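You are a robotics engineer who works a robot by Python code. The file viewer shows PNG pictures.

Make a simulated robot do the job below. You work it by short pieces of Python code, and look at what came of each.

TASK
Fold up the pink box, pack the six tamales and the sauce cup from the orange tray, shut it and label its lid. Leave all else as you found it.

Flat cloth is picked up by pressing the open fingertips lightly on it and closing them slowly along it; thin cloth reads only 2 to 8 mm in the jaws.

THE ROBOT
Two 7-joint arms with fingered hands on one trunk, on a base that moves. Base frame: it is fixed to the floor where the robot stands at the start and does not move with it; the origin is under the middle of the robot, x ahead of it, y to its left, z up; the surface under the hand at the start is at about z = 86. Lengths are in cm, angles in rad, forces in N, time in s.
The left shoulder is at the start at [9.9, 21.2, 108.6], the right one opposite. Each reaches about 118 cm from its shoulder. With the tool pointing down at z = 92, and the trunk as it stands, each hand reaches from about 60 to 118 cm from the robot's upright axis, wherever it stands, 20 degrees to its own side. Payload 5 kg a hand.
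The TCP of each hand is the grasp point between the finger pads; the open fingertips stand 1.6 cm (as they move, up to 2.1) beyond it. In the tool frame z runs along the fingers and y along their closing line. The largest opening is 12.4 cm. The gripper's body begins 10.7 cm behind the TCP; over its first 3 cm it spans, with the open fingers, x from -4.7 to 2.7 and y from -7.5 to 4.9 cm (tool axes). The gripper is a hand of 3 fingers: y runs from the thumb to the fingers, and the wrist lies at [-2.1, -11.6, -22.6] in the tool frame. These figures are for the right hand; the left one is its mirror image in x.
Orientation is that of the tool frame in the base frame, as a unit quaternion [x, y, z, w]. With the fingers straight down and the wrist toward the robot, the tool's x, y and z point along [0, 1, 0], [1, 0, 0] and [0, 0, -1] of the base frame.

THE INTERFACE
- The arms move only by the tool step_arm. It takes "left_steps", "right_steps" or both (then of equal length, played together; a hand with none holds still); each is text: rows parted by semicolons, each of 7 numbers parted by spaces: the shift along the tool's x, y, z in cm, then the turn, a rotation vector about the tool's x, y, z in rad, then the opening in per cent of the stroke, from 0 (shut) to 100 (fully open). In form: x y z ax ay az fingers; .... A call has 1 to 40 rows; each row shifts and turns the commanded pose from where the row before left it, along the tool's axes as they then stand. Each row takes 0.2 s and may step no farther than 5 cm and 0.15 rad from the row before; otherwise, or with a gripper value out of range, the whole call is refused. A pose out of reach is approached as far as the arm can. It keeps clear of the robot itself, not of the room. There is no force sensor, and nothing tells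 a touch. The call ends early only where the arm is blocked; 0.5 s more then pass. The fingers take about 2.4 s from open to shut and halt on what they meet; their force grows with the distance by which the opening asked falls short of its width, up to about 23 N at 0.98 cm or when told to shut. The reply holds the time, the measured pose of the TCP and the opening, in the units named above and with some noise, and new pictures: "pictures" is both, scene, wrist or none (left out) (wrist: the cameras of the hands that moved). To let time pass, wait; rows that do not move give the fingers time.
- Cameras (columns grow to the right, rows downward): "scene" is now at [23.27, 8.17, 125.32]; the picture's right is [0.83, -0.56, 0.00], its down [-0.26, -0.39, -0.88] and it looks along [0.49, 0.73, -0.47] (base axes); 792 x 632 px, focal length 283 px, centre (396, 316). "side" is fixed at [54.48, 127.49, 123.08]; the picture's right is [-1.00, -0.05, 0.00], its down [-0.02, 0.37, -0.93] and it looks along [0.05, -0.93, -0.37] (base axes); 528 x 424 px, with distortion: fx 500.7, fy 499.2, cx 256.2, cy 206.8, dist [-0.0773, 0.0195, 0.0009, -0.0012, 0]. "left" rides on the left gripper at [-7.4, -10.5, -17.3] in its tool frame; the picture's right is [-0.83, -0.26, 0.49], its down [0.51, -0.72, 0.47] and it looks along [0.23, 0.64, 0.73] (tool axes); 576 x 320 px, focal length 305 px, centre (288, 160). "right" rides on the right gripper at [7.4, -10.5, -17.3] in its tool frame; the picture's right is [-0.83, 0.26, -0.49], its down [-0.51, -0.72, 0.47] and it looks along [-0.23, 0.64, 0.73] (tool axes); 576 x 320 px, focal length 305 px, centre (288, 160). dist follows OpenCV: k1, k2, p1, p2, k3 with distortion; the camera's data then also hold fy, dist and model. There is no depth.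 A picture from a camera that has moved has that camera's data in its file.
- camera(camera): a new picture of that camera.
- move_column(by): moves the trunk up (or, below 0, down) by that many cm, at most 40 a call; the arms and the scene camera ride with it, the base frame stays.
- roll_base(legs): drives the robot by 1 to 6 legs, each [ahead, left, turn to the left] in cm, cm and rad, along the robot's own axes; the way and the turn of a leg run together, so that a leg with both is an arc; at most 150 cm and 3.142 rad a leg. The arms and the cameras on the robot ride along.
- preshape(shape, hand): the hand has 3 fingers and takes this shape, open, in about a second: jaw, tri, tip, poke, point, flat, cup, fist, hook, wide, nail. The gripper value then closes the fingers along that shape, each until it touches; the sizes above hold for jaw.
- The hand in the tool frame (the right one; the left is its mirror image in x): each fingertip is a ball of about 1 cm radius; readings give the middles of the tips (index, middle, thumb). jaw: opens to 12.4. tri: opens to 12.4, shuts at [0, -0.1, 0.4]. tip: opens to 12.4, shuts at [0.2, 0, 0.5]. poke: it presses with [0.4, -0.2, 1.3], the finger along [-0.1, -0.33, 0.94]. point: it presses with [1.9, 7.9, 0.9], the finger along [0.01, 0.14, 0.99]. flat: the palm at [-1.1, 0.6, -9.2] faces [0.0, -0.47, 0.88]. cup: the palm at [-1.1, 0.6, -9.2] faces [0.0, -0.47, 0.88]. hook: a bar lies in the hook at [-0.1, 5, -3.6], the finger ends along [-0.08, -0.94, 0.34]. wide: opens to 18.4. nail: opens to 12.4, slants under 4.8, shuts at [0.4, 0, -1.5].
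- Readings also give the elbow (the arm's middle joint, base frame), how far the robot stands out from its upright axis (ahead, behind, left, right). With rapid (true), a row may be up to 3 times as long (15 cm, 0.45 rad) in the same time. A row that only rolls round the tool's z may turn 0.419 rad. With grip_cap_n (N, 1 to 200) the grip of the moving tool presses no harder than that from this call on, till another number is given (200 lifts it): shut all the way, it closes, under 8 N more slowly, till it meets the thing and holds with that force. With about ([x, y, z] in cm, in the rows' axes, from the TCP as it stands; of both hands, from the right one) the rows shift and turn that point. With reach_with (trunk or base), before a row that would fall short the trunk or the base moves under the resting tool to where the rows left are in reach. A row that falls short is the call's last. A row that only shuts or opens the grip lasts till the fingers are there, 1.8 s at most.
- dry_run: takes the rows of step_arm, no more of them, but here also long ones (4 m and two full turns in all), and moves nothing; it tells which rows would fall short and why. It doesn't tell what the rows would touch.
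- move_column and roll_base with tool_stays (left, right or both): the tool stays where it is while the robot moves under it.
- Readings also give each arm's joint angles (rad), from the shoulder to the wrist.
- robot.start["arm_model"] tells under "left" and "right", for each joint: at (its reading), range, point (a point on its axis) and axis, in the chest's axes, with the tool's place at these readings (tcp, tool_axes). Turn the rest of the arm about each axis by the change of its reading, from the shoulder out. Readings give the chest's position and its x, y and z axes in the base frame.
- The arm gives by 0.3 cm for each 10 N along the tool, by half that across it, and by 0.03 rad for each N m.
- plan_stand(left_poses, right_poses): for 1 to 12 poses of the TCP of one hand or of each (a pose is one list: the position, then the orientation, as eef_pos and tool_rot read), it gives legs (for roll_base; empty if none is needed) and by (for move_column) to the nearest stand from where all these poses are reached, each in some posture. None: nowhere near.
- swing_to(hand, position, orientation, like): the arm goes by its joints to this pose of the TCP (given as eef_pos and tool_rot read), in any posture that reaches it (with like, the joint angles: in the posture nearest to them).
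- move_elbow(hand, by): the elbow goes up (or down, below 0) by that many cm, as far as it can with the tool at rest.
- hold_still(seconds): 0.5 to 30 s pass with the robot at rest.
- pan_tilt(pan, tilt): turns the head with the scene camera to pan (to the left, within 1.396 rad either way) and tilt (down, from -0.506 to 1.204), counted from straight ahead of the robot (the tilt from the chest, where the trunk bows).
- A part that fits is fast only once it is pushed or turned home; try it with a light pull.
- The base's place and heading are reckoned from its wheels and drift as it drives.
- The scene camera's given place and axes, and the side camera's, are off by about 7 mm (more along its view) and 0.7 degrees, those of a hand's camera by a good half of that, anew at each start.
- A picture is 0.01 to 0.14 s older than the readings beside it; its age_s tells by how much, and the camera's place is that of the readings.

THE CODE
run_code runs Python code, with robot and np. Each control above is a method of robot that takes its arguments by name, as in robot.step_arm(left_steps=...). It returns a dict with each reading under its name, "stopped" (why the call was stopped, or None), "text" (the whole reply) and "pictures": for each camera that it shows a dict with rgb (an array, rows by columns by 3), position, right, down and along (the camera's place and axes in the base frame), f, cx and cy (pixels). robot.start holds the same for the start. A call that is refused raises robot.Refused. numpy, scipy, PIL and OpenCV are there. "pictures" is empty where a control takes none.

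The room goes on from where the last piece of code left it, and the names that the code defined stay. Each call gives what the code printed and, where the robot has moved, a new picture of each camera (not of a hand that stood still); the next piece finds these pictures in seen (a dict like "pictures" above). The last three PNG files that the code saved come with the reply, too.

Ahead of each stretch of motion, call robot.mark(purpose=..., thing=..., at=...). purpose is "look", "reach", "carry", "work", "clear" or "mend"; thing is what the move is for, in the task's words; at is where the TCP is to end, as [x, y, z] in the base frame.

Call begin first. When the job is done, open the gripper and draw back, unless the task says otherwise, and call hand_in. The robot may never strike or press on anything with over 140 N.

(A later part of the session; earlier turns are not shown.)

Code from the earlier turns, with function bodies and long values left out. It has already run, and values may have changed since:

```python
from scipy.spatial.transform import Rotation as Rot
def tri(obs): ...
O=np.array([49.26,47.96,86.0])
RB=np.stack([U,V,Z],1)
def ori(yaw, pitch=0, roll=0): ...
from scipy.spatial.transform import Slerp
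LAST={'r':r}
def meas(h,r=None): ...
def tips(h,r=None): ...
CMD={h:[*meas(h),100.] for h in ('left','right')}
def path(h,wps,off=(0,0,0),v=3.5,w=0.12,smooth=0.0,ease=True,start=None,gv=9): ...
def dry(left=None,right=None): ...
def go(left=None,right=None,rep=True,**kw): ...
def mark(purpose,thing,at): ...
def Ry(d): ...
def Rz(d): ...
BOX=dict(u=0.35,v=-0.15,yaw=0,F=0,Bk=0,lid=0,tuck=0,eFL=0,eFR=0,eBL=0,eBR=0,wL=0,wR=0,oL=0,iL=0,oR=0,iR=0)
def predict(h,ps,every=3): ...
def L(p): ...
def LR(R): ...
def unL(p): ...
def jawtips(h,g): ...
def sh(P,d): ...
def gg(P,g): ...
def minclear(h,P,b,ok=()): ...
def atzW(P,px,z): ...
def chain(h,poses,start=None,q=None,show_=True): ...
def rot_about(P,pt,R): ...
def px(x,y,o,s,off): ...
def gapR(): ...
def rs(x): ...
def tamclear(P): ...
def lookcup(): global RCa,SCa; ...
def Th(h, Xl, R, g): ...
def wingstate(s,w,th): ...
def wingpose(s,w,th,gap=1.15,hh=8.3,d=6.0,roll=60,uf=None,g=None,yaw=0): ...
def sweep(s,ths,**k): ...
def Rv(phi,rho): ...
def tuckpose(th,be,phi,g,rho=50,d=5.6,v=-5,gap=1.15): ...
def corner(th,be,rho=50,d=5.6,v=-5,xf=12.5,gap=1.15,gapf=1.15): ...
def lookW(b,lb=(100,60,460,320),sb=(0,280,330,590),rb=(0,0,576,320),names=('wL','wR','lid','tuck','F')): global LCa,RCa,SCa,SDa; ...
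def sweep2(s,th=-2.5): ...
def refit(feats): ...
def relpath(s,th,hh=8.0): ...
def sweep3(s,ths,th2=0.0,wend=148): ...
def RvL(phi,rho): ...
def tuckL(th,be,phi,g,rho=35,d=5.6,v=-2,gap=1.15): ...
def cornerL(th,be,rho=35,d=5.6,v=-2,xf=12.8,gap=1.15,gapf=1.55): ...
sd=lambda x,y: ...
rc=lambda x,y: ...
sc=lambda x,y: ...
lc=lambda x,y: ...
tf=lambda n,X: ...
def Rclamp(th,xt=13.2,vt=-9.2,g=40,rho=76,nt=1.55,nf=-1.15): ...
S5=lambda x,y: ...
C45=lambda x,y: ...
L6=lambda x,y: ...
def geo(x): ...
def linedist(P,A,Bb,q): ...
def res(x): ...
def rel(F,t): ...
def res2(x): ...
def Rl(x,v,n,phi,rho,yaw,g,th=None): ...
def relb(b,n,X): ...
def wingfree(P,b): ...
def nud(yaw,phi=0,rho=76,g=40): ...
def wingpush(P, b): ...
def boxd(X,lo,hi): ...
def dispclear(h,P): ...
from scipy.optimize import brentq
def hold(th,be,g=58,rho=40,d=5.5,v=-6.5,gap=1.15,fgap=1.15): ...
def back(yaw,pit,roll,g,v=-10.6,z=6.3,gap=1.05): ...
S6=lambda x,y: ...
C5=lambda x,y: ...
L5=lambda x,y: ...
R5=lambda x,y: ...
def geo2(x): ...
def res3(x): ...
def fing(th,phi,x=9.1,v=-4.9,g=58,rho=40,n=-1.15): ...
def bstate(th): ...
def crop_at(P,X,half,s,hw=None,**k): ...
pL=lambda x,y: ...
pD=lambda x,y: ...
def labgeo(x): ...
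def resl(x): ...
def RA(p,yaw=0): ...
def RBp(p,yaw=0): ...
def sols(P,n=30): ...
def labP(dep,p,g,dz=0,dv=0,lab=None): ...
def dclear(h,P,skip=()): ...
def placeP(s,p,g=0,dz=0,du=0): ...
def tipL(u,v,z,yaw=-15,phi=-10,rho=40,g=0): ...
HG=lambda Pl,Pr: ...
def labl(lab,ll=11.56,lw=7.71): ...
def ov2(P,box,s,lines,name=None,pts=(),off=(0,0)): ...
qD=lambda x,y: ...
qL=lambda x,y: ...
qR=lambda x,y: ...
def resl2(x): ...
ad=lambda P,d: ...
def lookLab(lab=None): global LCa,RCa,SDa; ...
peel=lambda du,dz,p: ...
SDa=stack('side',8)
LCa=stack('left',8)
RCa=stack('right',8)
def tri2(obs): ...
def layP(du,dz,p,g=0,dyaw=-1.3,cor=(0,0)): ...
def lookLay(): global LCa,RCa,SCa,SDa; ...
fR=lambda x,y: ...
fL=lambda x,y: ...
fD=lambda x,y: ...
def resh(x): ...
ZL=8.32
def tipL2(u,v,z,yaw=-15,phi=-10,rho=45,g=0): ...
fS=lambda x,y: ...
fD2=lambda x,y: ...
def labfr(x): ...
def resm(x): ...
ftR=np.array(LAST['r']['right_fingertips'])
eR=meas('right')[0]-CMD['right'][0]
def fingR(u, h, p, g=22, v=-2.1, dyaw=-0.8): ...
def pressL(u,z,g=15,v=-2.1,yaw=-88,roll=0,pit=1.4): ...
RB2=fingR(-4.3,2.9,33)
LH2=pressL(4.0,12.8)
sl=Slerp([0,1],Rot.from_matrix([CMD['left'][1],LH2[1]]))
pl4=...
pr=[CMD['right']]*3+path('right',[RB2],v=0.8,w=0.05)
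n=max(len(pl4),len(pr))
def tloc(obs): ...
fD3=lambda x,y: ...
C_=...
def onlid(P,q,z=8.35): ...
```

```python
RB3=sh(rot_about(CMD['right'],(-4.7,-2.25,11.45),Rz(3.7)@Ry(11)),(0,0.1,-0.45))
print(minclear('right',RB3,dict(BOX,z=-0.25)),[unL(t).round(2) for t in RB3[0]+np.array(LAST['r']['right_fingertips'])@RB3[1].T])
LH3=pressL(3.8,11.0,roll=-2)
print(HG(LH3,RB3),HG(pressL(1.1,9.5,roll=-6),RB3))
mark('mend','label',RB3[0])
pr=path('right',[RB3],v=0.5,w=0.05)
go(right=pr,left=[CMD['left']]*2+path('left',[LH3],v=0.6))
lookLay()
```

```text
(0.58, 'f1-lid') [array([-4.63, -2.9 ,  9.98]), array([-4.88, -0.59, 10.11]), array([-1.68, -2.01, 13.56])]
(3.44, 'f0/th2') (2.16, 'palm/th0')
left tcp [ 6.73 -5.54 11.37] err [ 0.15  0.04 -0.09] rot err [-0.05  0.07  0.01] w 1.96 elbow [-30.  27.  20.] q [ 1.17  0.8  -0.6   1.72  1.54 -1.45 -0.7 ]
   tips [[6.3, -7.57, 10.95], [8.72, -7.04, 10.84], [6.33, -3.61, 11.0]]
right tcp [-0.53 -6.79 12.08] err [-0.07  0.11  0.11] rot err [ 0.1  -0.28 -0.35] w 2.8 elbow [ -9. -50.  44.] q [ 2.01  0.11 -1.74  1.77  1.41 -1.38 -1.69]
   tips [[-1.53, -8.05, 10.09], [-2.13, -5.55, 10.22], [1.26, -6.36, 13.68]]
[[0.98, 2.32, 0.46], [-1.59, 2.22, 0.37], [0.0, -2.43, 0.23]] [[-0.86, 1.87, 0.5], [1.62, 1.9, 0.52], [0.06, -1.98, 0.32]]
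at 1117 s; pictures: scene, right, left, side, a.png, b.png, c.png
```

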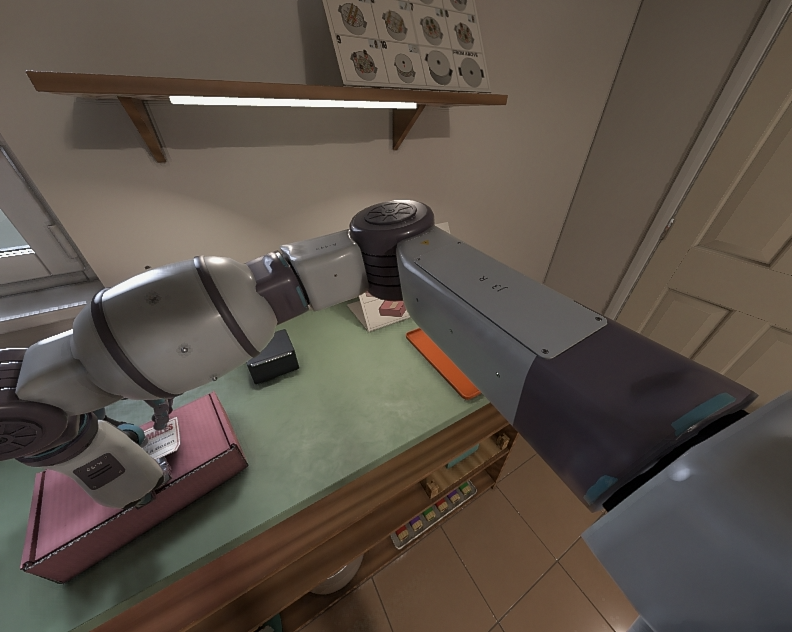

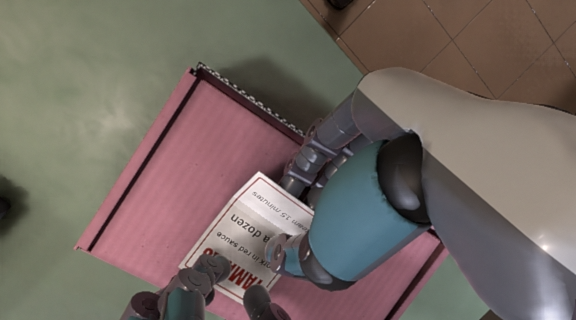

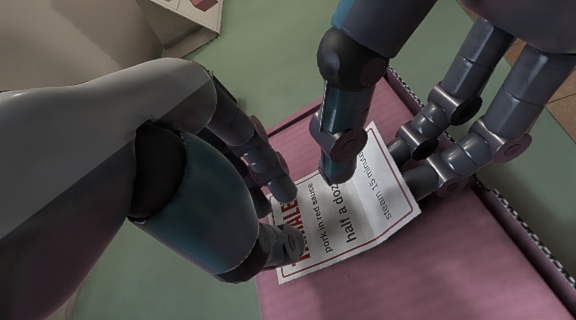

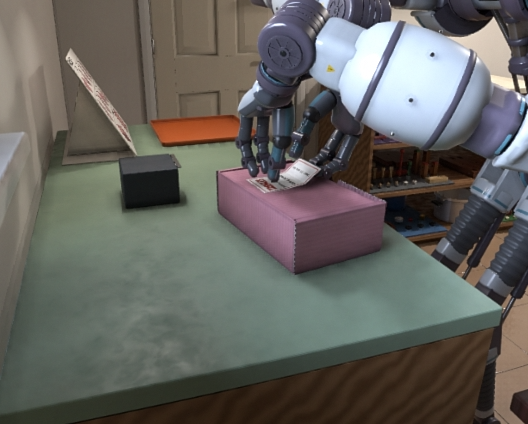

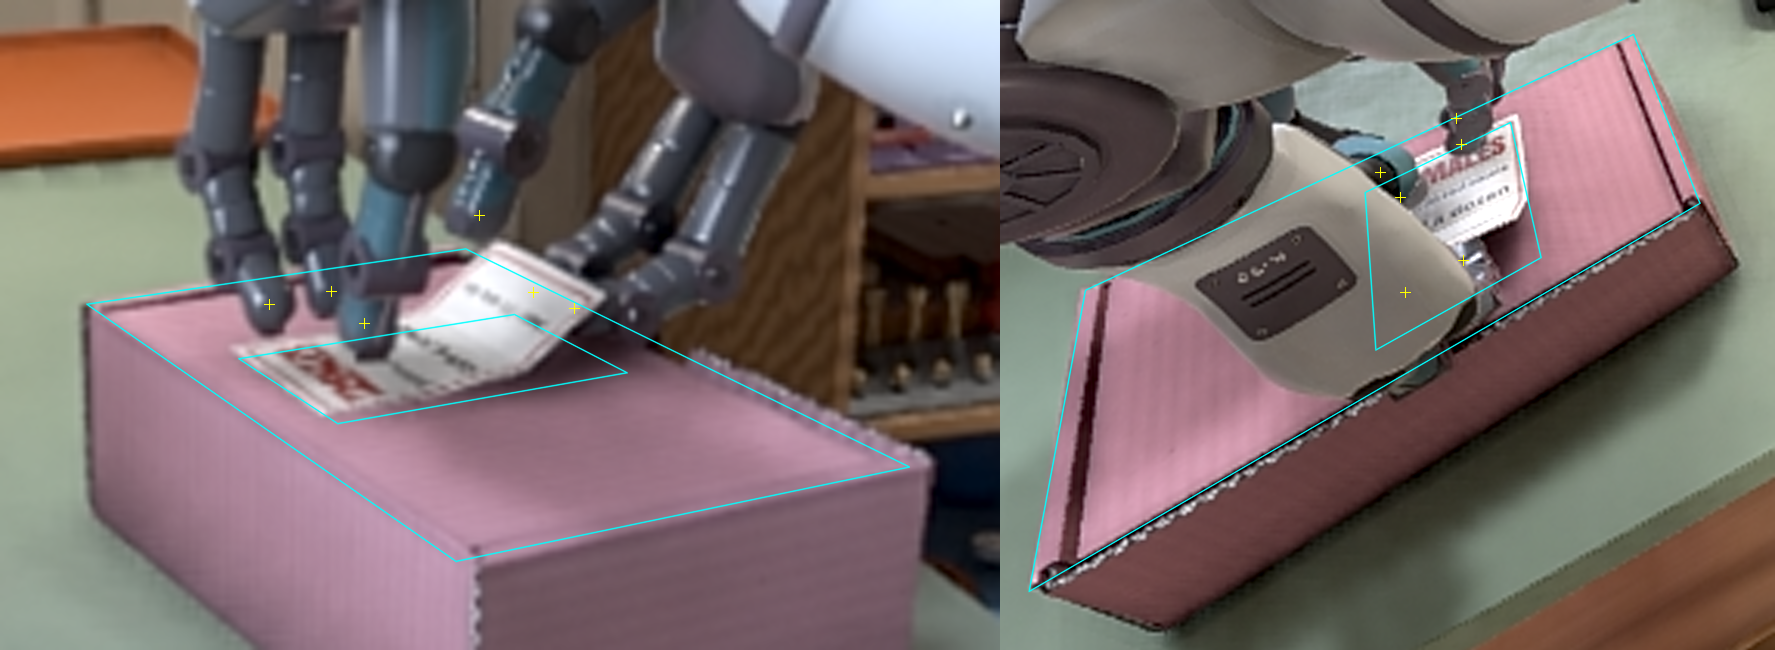

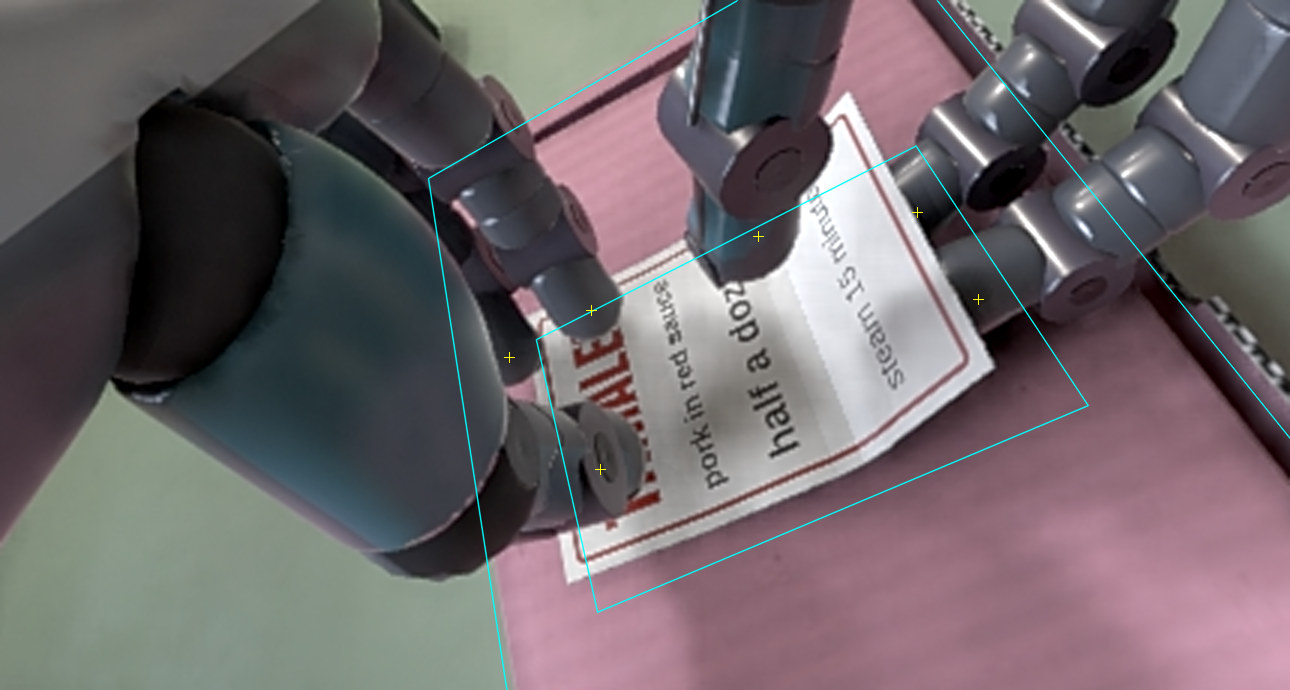

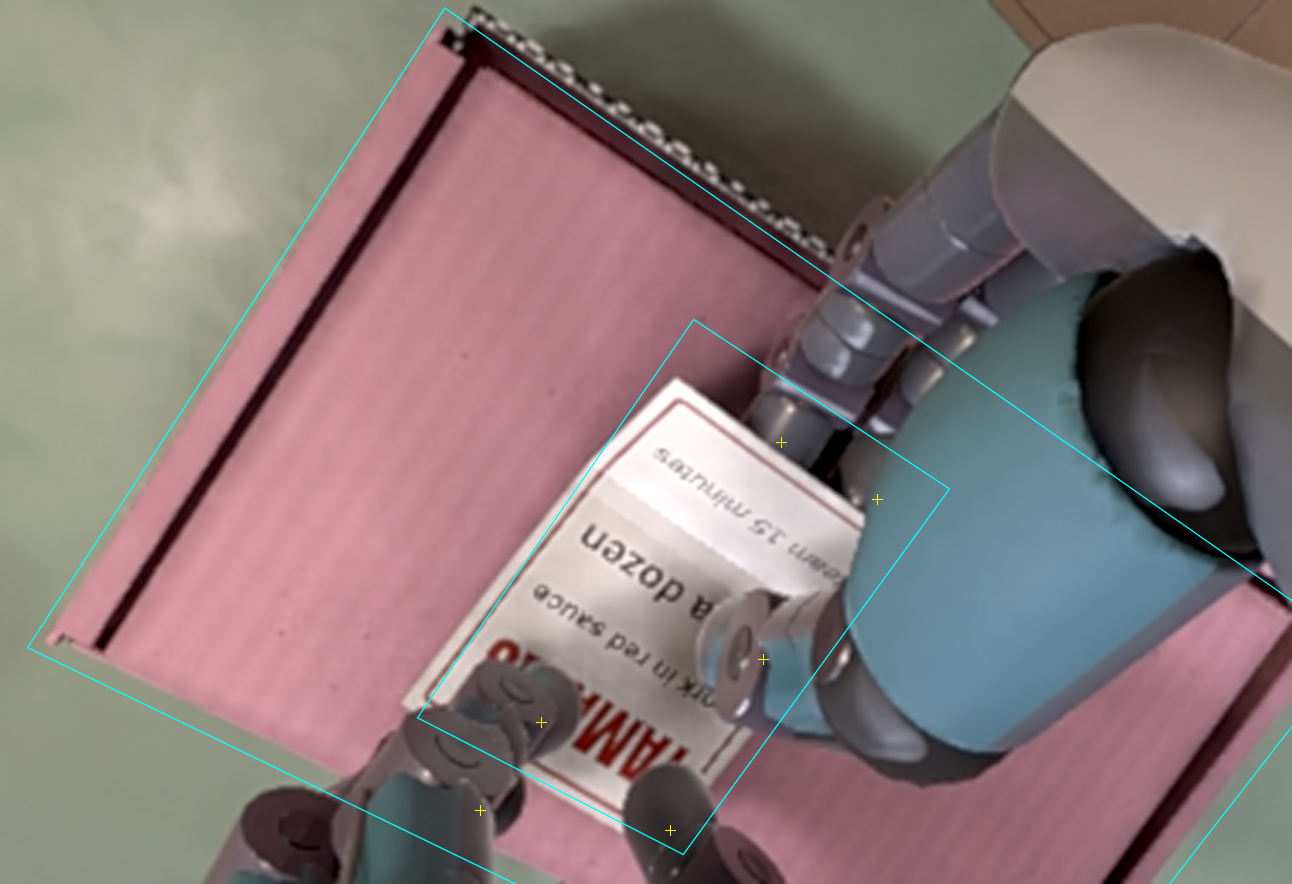

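```python
print('R farR',onlid(RCa,fR(402,704)),'far edge',onlid(RCa,fR(620,829)),'right edge',onlid(RCa,fR(490,590)),onlid(RCa,fR(575,480),8.6),'lidBR',onlid(RCa,fR(108,654)),'lidFR',onlid(RCa,fR(483,68)),'back',onlid(RCa,fR(560,882)),'left edge',onlid(RCa,fR(1115,882)),onlid(RCa,fR(1290,625)))
print('L farL',onlid(LCa,fL(568,583)),'left',onlid(LCa,fL(720,525)),onlid(LCa,fL(865,464),8.6),'right',onlid(LCa,fL(615,273)),onlid(LCa,fL(686,240),8.5),'back',onlid(LCa,fL(515,688)),onlid(LCa,fL(493,560)),'lid right',onlid(LCa,fL(545,137)),onlid(LCa,fL(690,55)))
print(tloc([(RCa,fR(675,378)),(LCa,fL(848,92)),(SDa,fD3(499,241))]),tloc([(LCa,fL(996,369)),(SDa,fD3(607,295))]))
```

```text
R farR [ 5.64 -6.38  8.35] far edge [ 5.93 -0.09  8.35] right edge [ 2.16 -6.2   8.35] [-1.22 -6.07  8.6 ] lidBR [  7.77 -12.44   8.35] lidFR [ -7.77 -12.64   8.35] back [ 7.9  -0.56  8.35] left edge [ 0.76 12.6   8.35] [-7.78 12.01  8.35]
L farL [6.34 0.84 8.35] left [2.32 1.   8.35] [-1.25  1.12  8.6 ] right [ 2.93 -6.67  8.35] [ 0.65 -6.45  8.5 ] back [8.21 2.57 8.35] [ 8.26 -0.44  8.35] lid right [  3.85 -12.95   8.35] [ -1.59 -12.93   8.35]
(array([-4.87, -6.02, 11.1 ]), array([0.08, 0.16, 0.12])) (array([-4.58,  1.48, 11.06]), array([0.18, 0.18]))
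at 1117 s; pictures: none, as the robot has not moved
```

```python
RB4=sh(rot_about(CMD['right'],(-4.7,-2.25,11.1),Rz(2.5)),(-0.3,0.25,-0.25))
ftL=np.array(LAST['r']['left_fingertips'])
def pressL(u,z,g=15,v=-2.15,yaw=-88,roll=0,pit=None):
    t=ftL;c=(t[:2].mean(0)+t[2])/2
    if pit is None: pit=brentq(lambda p:(lambda Z:Z[:2].min()-Z[2])((t@ori(yaw,p,roll).T)[:,2]),-20,20)
    R=LR(ori(yaw,pit,roll));return [L((u,v,z))-R@c,R,g]
PF=pressL(3.55,9.12);print([unL(t).round(2) for t in PF[0]+ftL@PF[1].T],HG(PF,RB4))
mark('mend','label, pressing it on the lid',PF[0])
pr=path('right',[RB4],v=0.3,w=0.03)
go(right=pr,left=[CMD['left']]*len(pr)+path('left',[PF],v=0.6)+[PF]*4)
print([unL(t).round(2) for t in tips('left')])
lookLay()
```

```text
[array([ 2.54, -4.11,  9.13]), array([ 5.02, -4.05,  9.12]), array([ 3.32, -0.22,  9.12])] (3.52, 'th0/th2')
left tcp [ 6.38 -5.63 10.29] err [0.09 0.05 0.75] rot err [ 0.64 -0.48  0.05] w 1.91 elbow [-31.  27.  19.] q [ 1.13  0.82 -0.6   1.75  1.53 -1.39 -0.73]
   tips [[5.97, -7.66, 9.86], [8.4, -7.13, 9.87], [6.12, -3.77, 9.88]]
right tcp [-0.91 -6.62 12.01] err [-0.09  0.05  0.29] rot err [ 0.18 -0.3  -0.25] w 2.8 elbow [ -9. -50.  43.] q [ 2.    0.11 -1.74  1.78  1.4  -1.37 -1.73]
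   tips [[-1.83, -7.72, 10.01], [-2.57, -5.45, 10.15], [0.86, -6.11, 13.61]]
[array([ 2.64, -4.07,  9.86]), array([ 5.12, -4.02,  9.87]), array([ 3.53, -0.28,  9.88])]
[[0.8, 2.27, 0.52], [-1.59, 2.22, 0.37], [0.0, -2.43, 0.23]] [[-0.86, 1.87, 0.5], [1.62, 1.9, 0.52], [0.16, -1.89, 0.33]]
at 1121 s; pictures: scene, right, left, side, a.png, b.png, c.png
```

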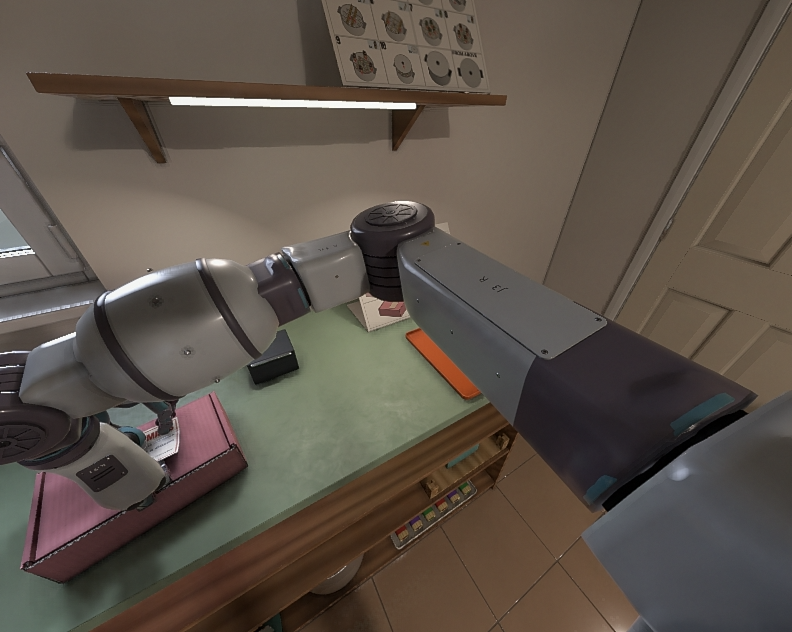

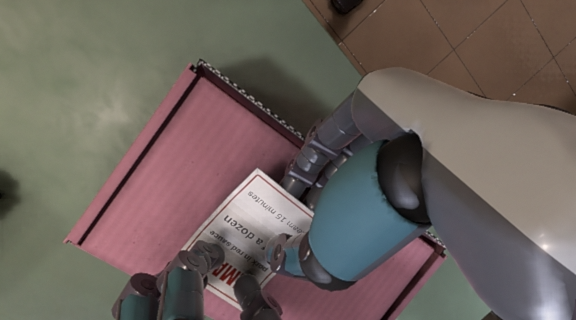

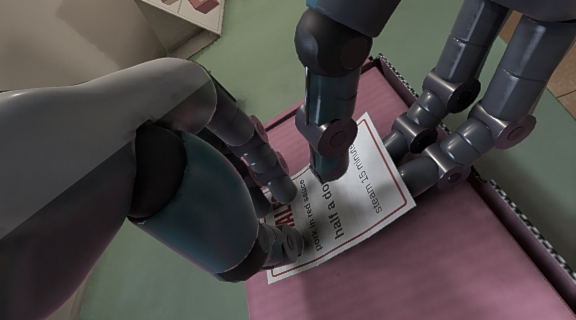

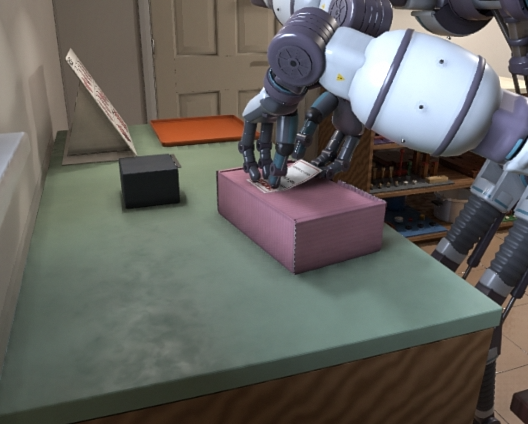

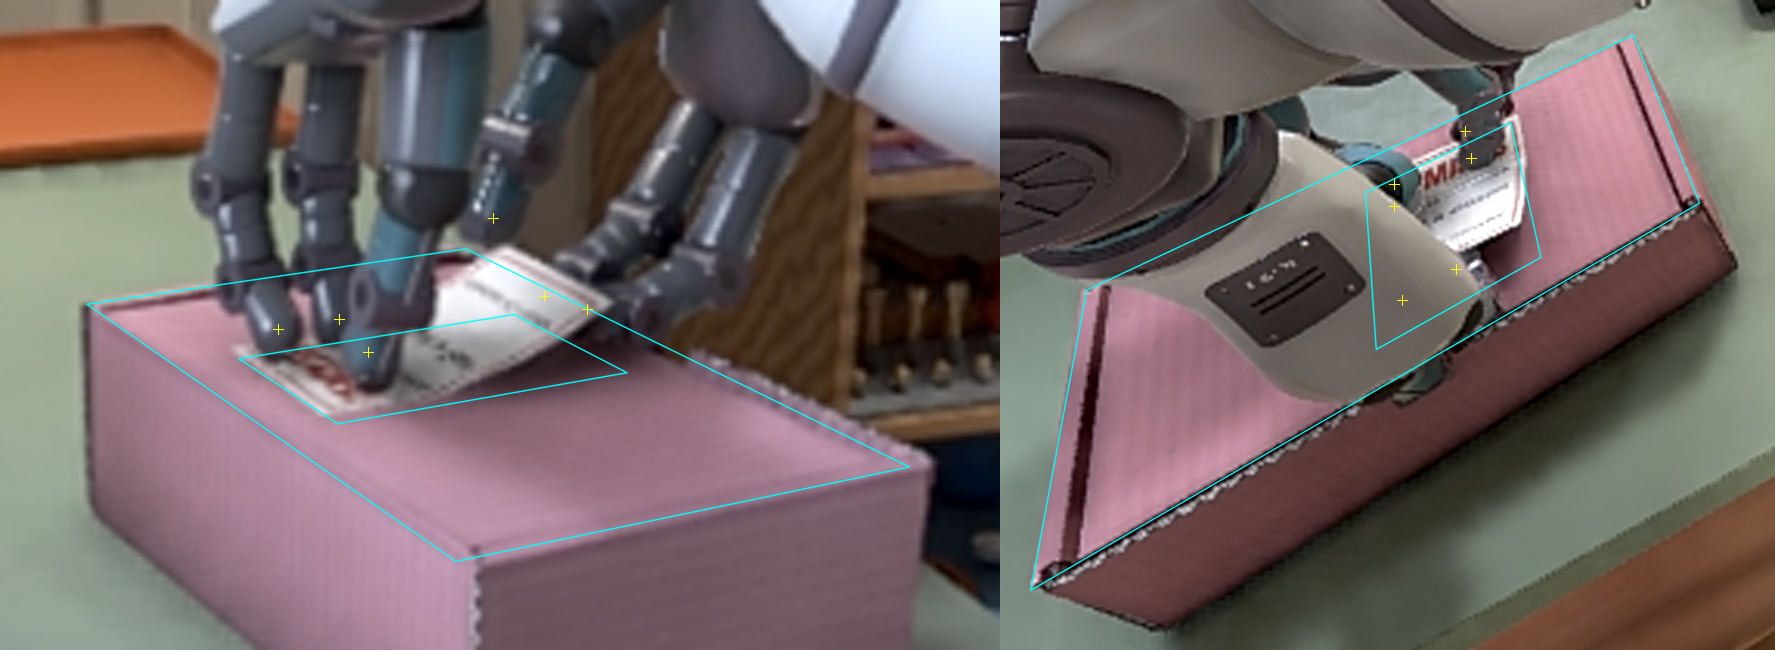

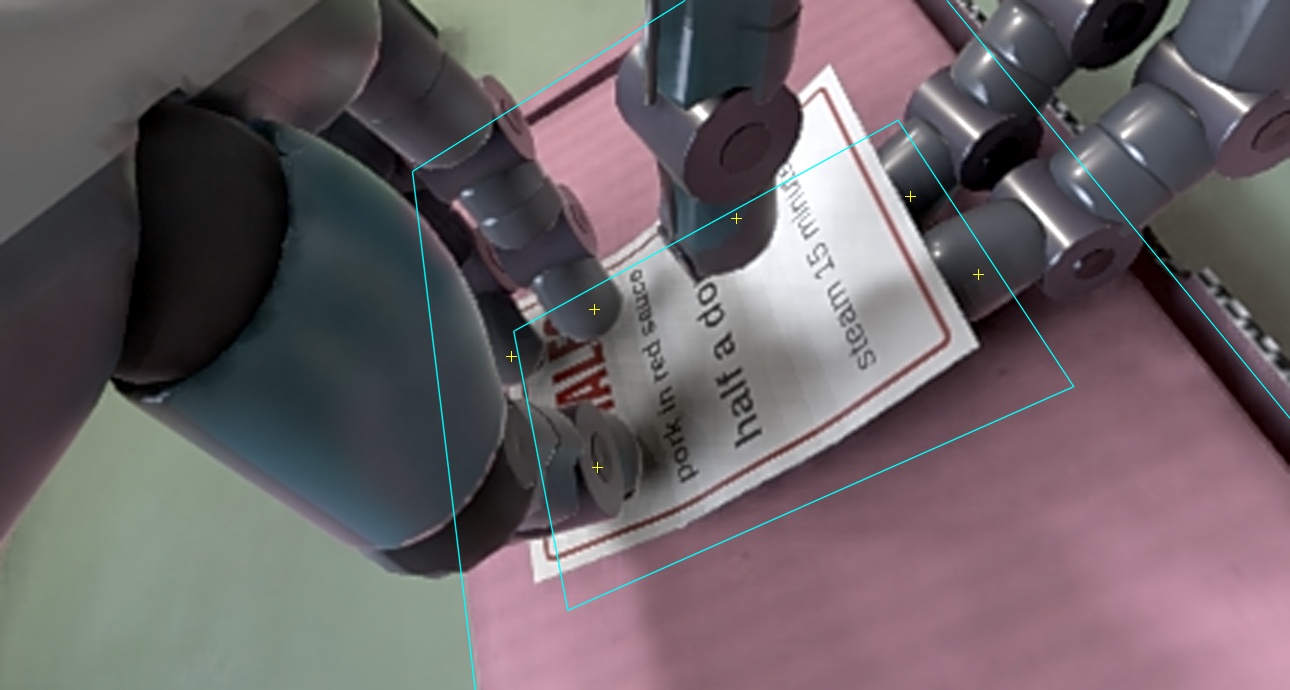

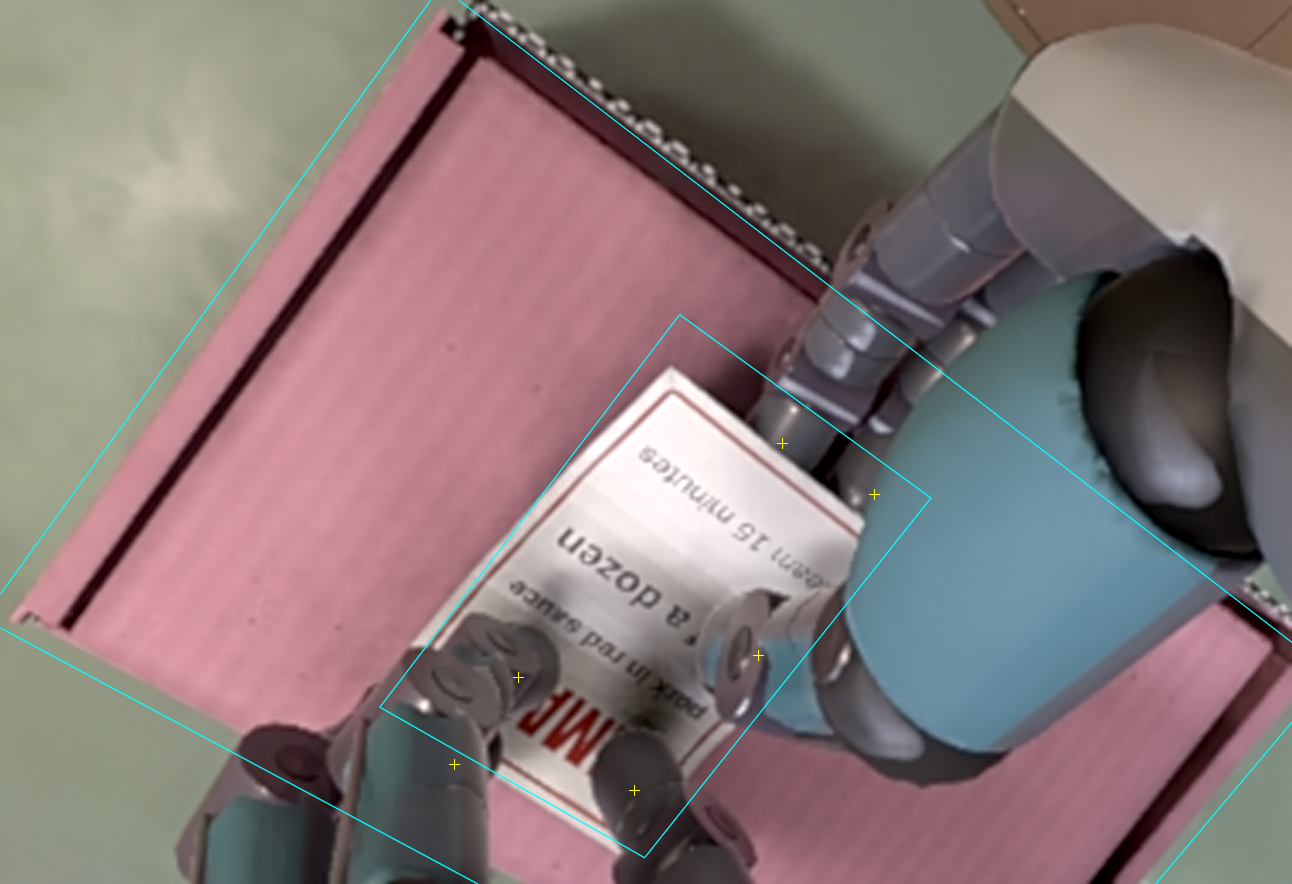

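```python
RB5=sh(RB4,(-1.6,0,-0.1))
mark('clear','label',RB5[0])
go(right=path('right',[RB5],v=0.35))
lookLay()
```

```text
right tcp [-2.37 -7.   11.82] err [ 0.01 -0.02  0.2 ] rot err [ 0.21 -0.34 -0.3 ] w 2.8 elbow [ -9. -51.  43.] q [ 2.    0.12 -1.75  1.82  1.39 -1.38 -1.7 ]
   tips [[-3.3, -8.1, 9.82], [-4.03, -5.82, 9.96], [-0.6, -6.49, 13.42]]
[[0.8, 2.27, 0.52], [-1.59, 2.22, 0.37], [0.0, -2.43, 0.23]] [[-0.86, 1.87, 0.5], [1.62, 1.9, 0.52], [-0.03, -2.02, 0.41]]
at 1123 s; pictures: scene, right, side, a.png, b.png, c.png
```

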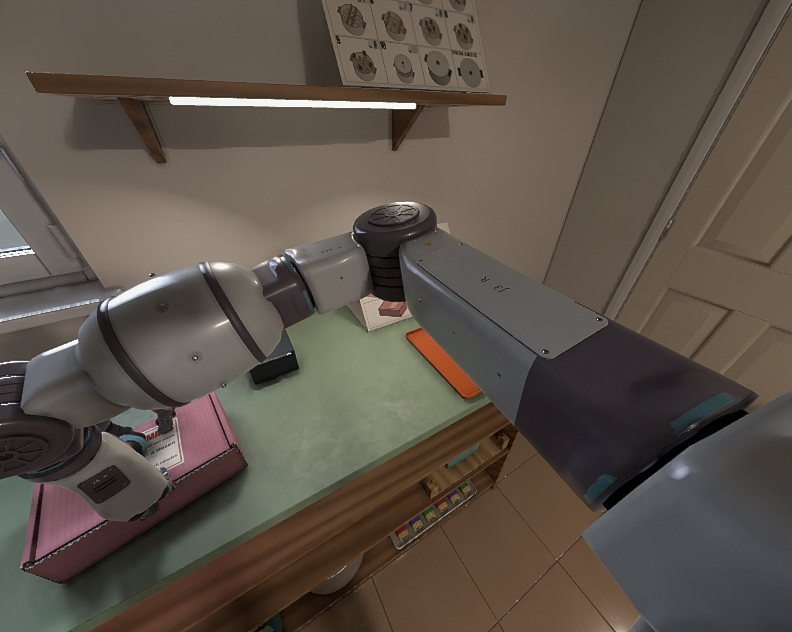

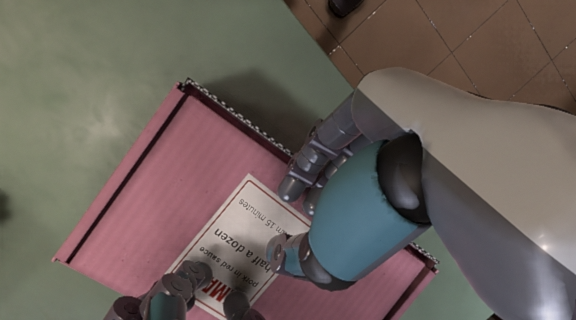

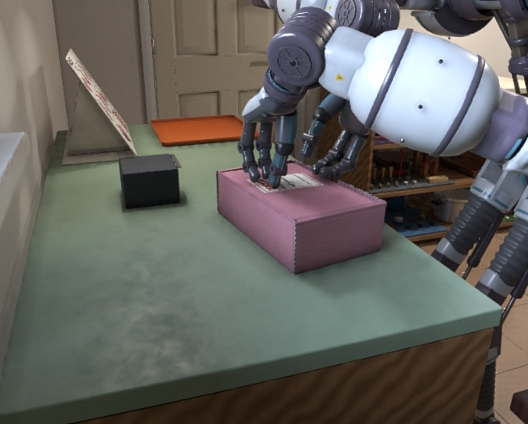

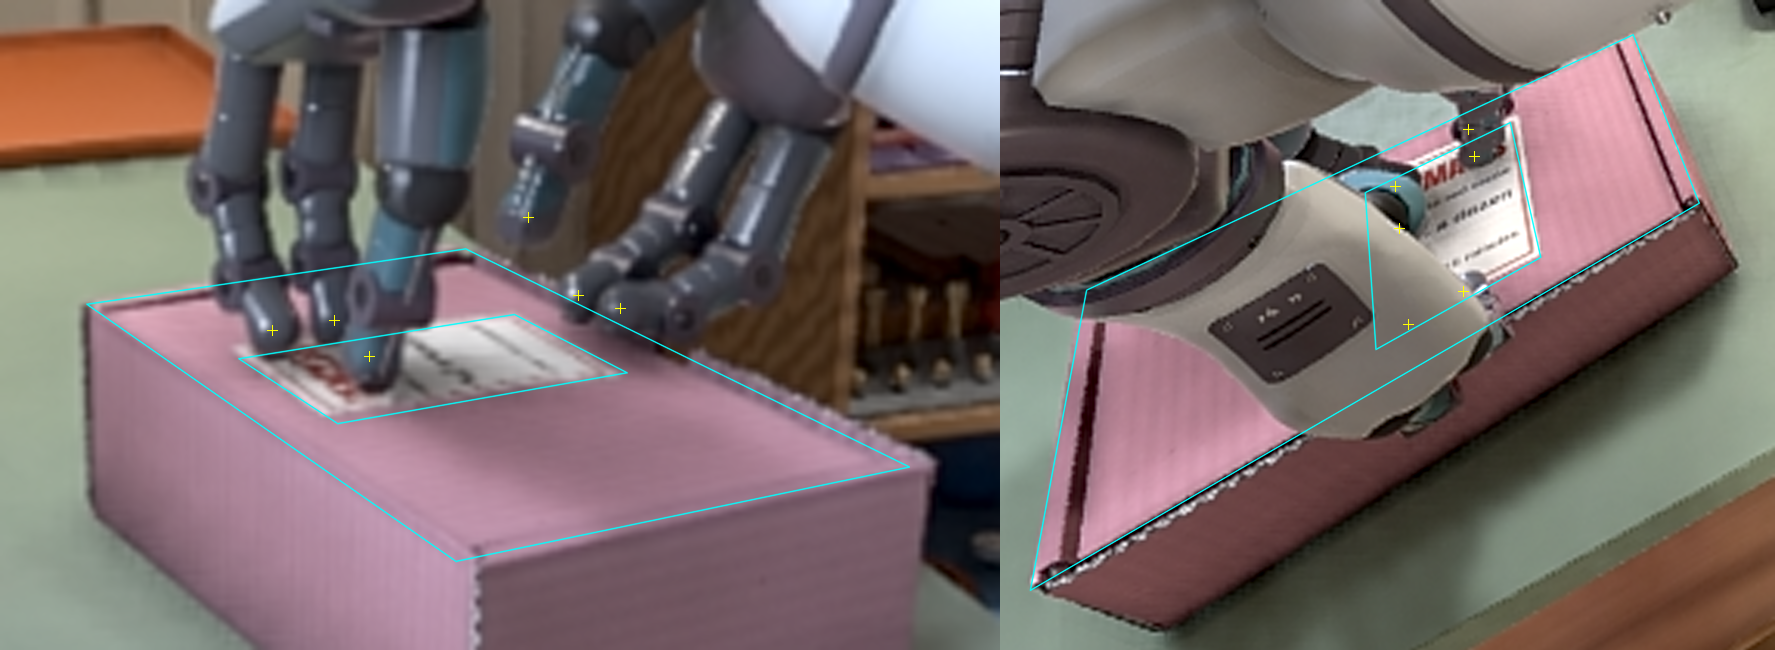

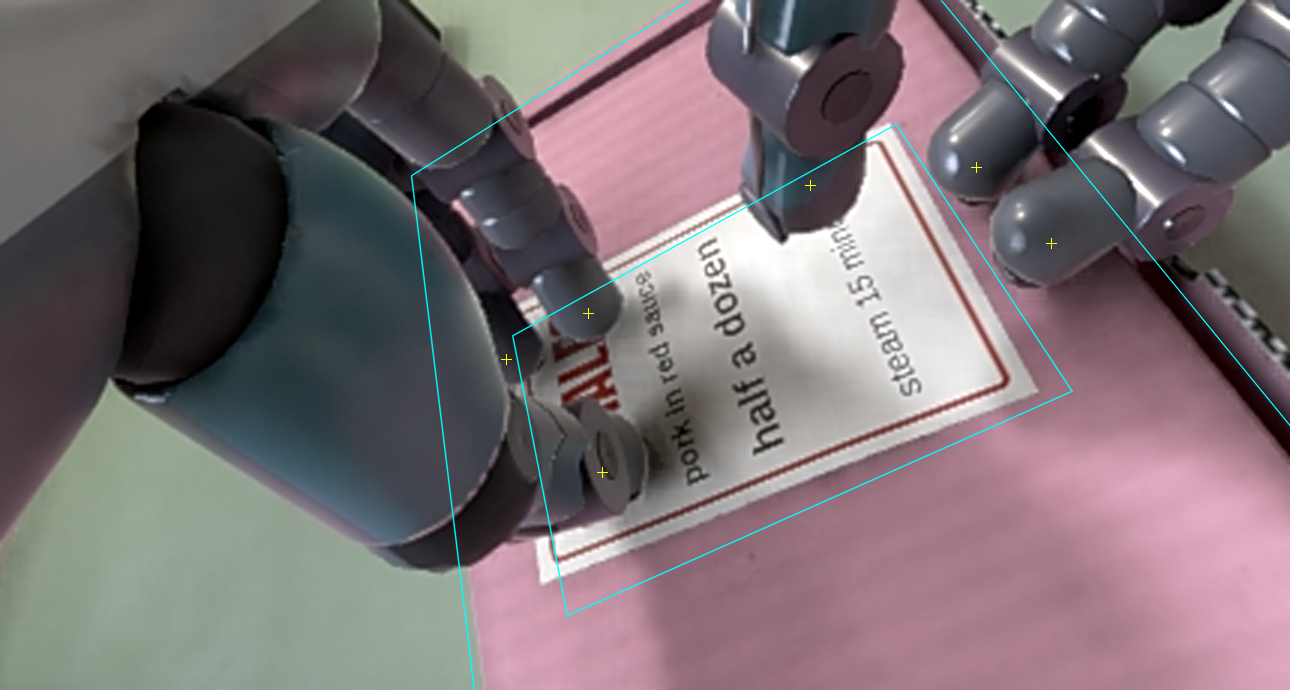

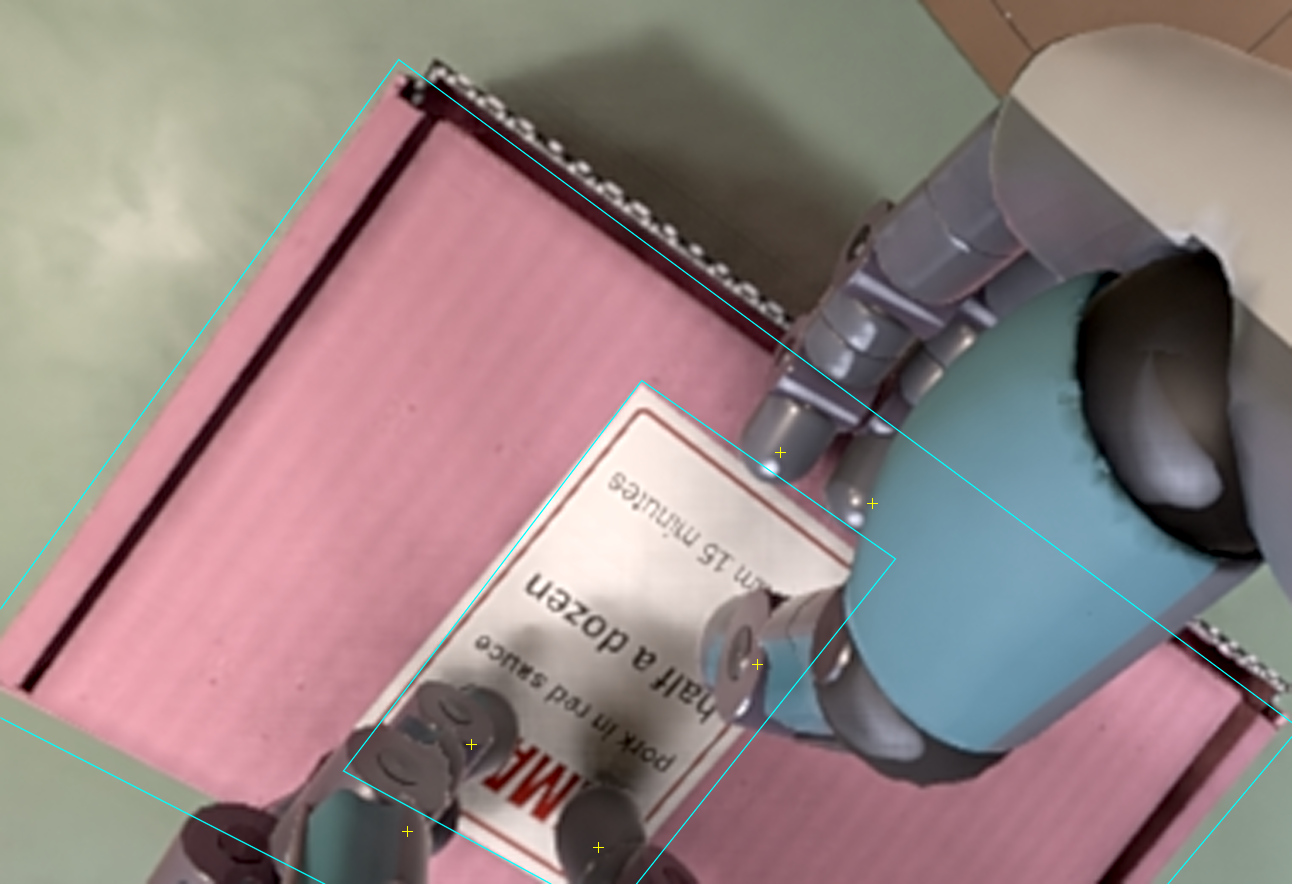

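```python
print('R nearR',onlid(RCa,fR(641,384)),'right',onlid(RCa,fR(356,724)),'near',onlid(RCa,fR(850,543)),'far',onlid(RCa,fR(530,882)),'lidBR',onlid(RCa,fR(35,697)),'lidFR',onlid(RCa,fR(442,122)),'lidFL',onlid(RCa,fR(1240,692)))
print('L nearL',onlid(LCa,fL(1040,391)),'farL',onlid(LCa,fL(540,584)),'nearR',onlid(LCa,fL(890,124)),'back',onlid(LCa,fL(484,688)),'lid right',onlid(LCa,fL(535,124)),onlid(LCa,fL(712,15)),'front',onlid(LCa,fL(1290,487)))
print([unL(t).round(2) for t in tips('left')])
ZP=9.45
def dab(u,v): return pressL(u,ZP,v=v)
DB=[dab(1.9,-1.2),dab(-3.5,-1.1),dab(-1.6,-3.1)]
for P in DB: print([unL(t).round(1).tolist() for t in P[0]+ftL@P[1].T],chain('left',[P])[0][:2])
ROUT=[gg(sh(RB5,(-1.5,-0.5,3.0)),30),[np.array([-7.0,-22,20.]),RBp(42,10),60],[np.array([-7.0,-34,22.]),RBp(42,12),80]]
pr=path('right',ROUT,v=2.6,smooth=1.0);predict('right',pr,3);print([minclear('right',P,BOX)[0] for P in pr])
```

```text
R nearR [-5.71 -5.86  8.35] right [ 4.61 -6.33  8.35] near [-5.47  0.51  8.35] far [ 5.97 -0.56  8.35] lidBR [  7.67 -12.3    8.35] lidFR [ -7.83 -12.54   8.35] lidFL [-8.17 11.86  8.35]
L nearL [-5.29  1.47  8.35] farL [6.3  0.82 8.35] nearR [-5.66 -5.96  8.35] back [8.18 2.44 8.35] lid right [  3.48 -12.94   8.35] [ -3.07 -12.9    8.35] front [-7.79  4.54  8.35]
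[array([ 2.79, -4.21,  9.79]), array([ 5.27, -4.15,  9.8 ]), array([ 3.48, -0.29,  9.72])]
[[0.9, -3.2, 9.5], [3.4, -3.1, 9.4], [1.7, 0.7, 9.4]] (np.float64(0.64), np.float64(0.0))
[[-4.5, -3.1, 9.5], [-2.0, -3.0, 9.4], [-3.7, 0.8, 9.4]] (np.float64(0.57), np.float64(0.0))
[[-2.6, -5.1, 9.5], [-0.1, -5.0, 9.4], [-1.8, -1.2, 9.4]] (np.float64(0.62), np.float64(0.0))
0 [-2.7 -7.3 12.3] [ 2.01  0.12 -1.74  1.83  1.41 -1.38 -1.7 ] e 0.00 m 0.52 bulb,elb,wr [ -9. -21.  39.] [ -9. -51.  44.] [-11.  -8.  36.]
3 [ -4.7 -11.9  16.1] [ 2.06  0.22 -1.71  1.97  1.44 -1.42 -1.64] e 0.00 m 0.55 bulb,elb,wr [-11. -26.  42.] [-10. -56.  46.] [-13. -12.  40.]
6 [ -6.3 -18.9  18.8] [ 2.1   0.36 -1.69  2.12  1.45 -1.44 -1.58] e 0.00 m 0.39 bulb,elb,wr [-13. -32.  44.] [-11. -62.  48.] [-15. -19.  43.]
9 [ -7.  -26.3  20.7] [ 2.13  0.53 -1.68  2.24  1.47 -1.45 -1.62] e 0.00 m 0.28 bulb,elb,wr [-15. -40.  46.] [-15. -70.  49.] [-16. -26.  44.]
12 [ -7.  -33.1  21.9] [ 2.15  0.7  -1.68  2.31  1.49 -1.45 -1.74] e 0.00 m 0.20 bulb,elb,wr [-16. -47.  47.] [-19. -77.  49.] [-16. -33.  46.]
13 [ -7. -34.  22.] [ 2.15  0.73 -1.68  2.32  1.49 -1.45 -1.76] e 0.00 m 0.19 bulb,elb,wr [-16. -48.  47.] [-20. -78.  49.] [-16. -34.  46.]
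[0.59, 1.72, 3.18, 4, 4, 4, 4, 4, 4, 4, 4, 4, 4, 4]
at 1123 s; pictures: none, as the robot has not moved
```

```python
ROUT=[gg(sh(RB5,(-1.5,-0.5,3.0)),30),[np.array([-4.5,-20,18.]),RBp(40,10),60],[np.array([-3.0,-33,19.5]),RBp(36,10),85]]
pr=path('right',ROUT,v=2.6,smooth=1.0)
DB=[dab(1.7,-1.25),dab(-1.9,-2.95),dab(-3.8,-1.0)]
seq=[CMD['left']]*2;cur=CMD['left']
for P in DB:
    a=[np.r_[cur[0][:2],P[0][2]+1.5],P[1],15];b_=sh(P,(0,0,1.5))
    st=path('left',[a,b_,P],v=1.1,smooth=0.35,start=cur);seq+=st+[P]*3;cur=P
n=max(len(seq),len(pr));print(len(seq),len(pr),[HG(seq[min(i,len(seq)-1)],pr[min(i,len(pr)-1)])[0] for i in range(0,n,2)])
print([round(float(P[0][2]),1) for P in seq]);dry(left=seq,right=pr)
mark('work','label, pressing it down all over',DB[-1][0])
go(left=seq,right=pr)
print([unL(t).round(2) for t in tips('left')])
lookLay()
```

```text
35 14 [4.99, 5.02, 5.94, 8.11, 12.47, 16.92, 20.78, 21.01, 19.73, 18.63, 18.62, 18.62, 18.61, 18.72, 19.21, 19.35, 19.36, 19.36]
[9.5, 9.5, 9.9, 10.6, 11.3, 11.4, 10.9, 10.2, 9.9, 9.9, 9.9, 9.9, 10.2, 10.9, 11.4, 11.4, 11.4, 11.4, 10.9, 10.2, 9.9, 9.9, 9.9, 9.9, 10.2, 10.8, 11.3, 11.4, 11.3, 10.8, 10.2, 9.9, 9.9, 9.9, 9.9]
left 35 every row is in reach
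left fingertips at the last pose, as now bent (base frame): [[50.4, 39.9, 95.4], [52.6, 41.2, 95.4], [49.1, 43.6, 95.3]]
right 14 every row is in reach
right fingertips at the last pose, as now bent (base frame): [[56.5, 14.6, 103.4], [55.3, 16.7, 103.5], [58.4, 16.6, 107.3]]
left tcp [-1.02 -5.91  9.94] err [0.13 0.04 0.07] rot err [ 0.07 -0.22  0.04] w 1.96 elbow [-37.  31.  20.] q [ 1.    0.93 -0.55  1.96  1.55 -1.33 -0.65]
   tips [[-1.43, -7.95, 9.53], [1.0, -7.42, 9.52], [-1.41, -3.97, 9.46]]
right tcp [ -3.28 -32.7   19.56] err [-0.28  0.3   0.06] rot err [ 0.11  0.   -0.26] w 10.44 elbow [-18. -77.  48.] q [ 2.13  0.69 -1.76  2.29  1.32 -1.38 -1.69]
   tips [[-6.33, -34.12, 14.22], [-6.71, -31.65, 14.28], [0.67, -32.01, 24.61]]
[array([-4.67, -2.94,  9.53]), array([-2.19, -2.88,  9.52]), array([-3.9 ,  0.96,  9.46])]
[[0.89, 6.23, 0.51], [-1.61, 6.16, 0.51], [-0.02, -6.44, 0.28]] [[-0.86, 1.87, 0.5], [1.62, 1.9, 0.52], [0.05, -2.0, 0.38]]
at 1130 s; pictures: scene, right, left, side, a.png, b.png, c.png
```

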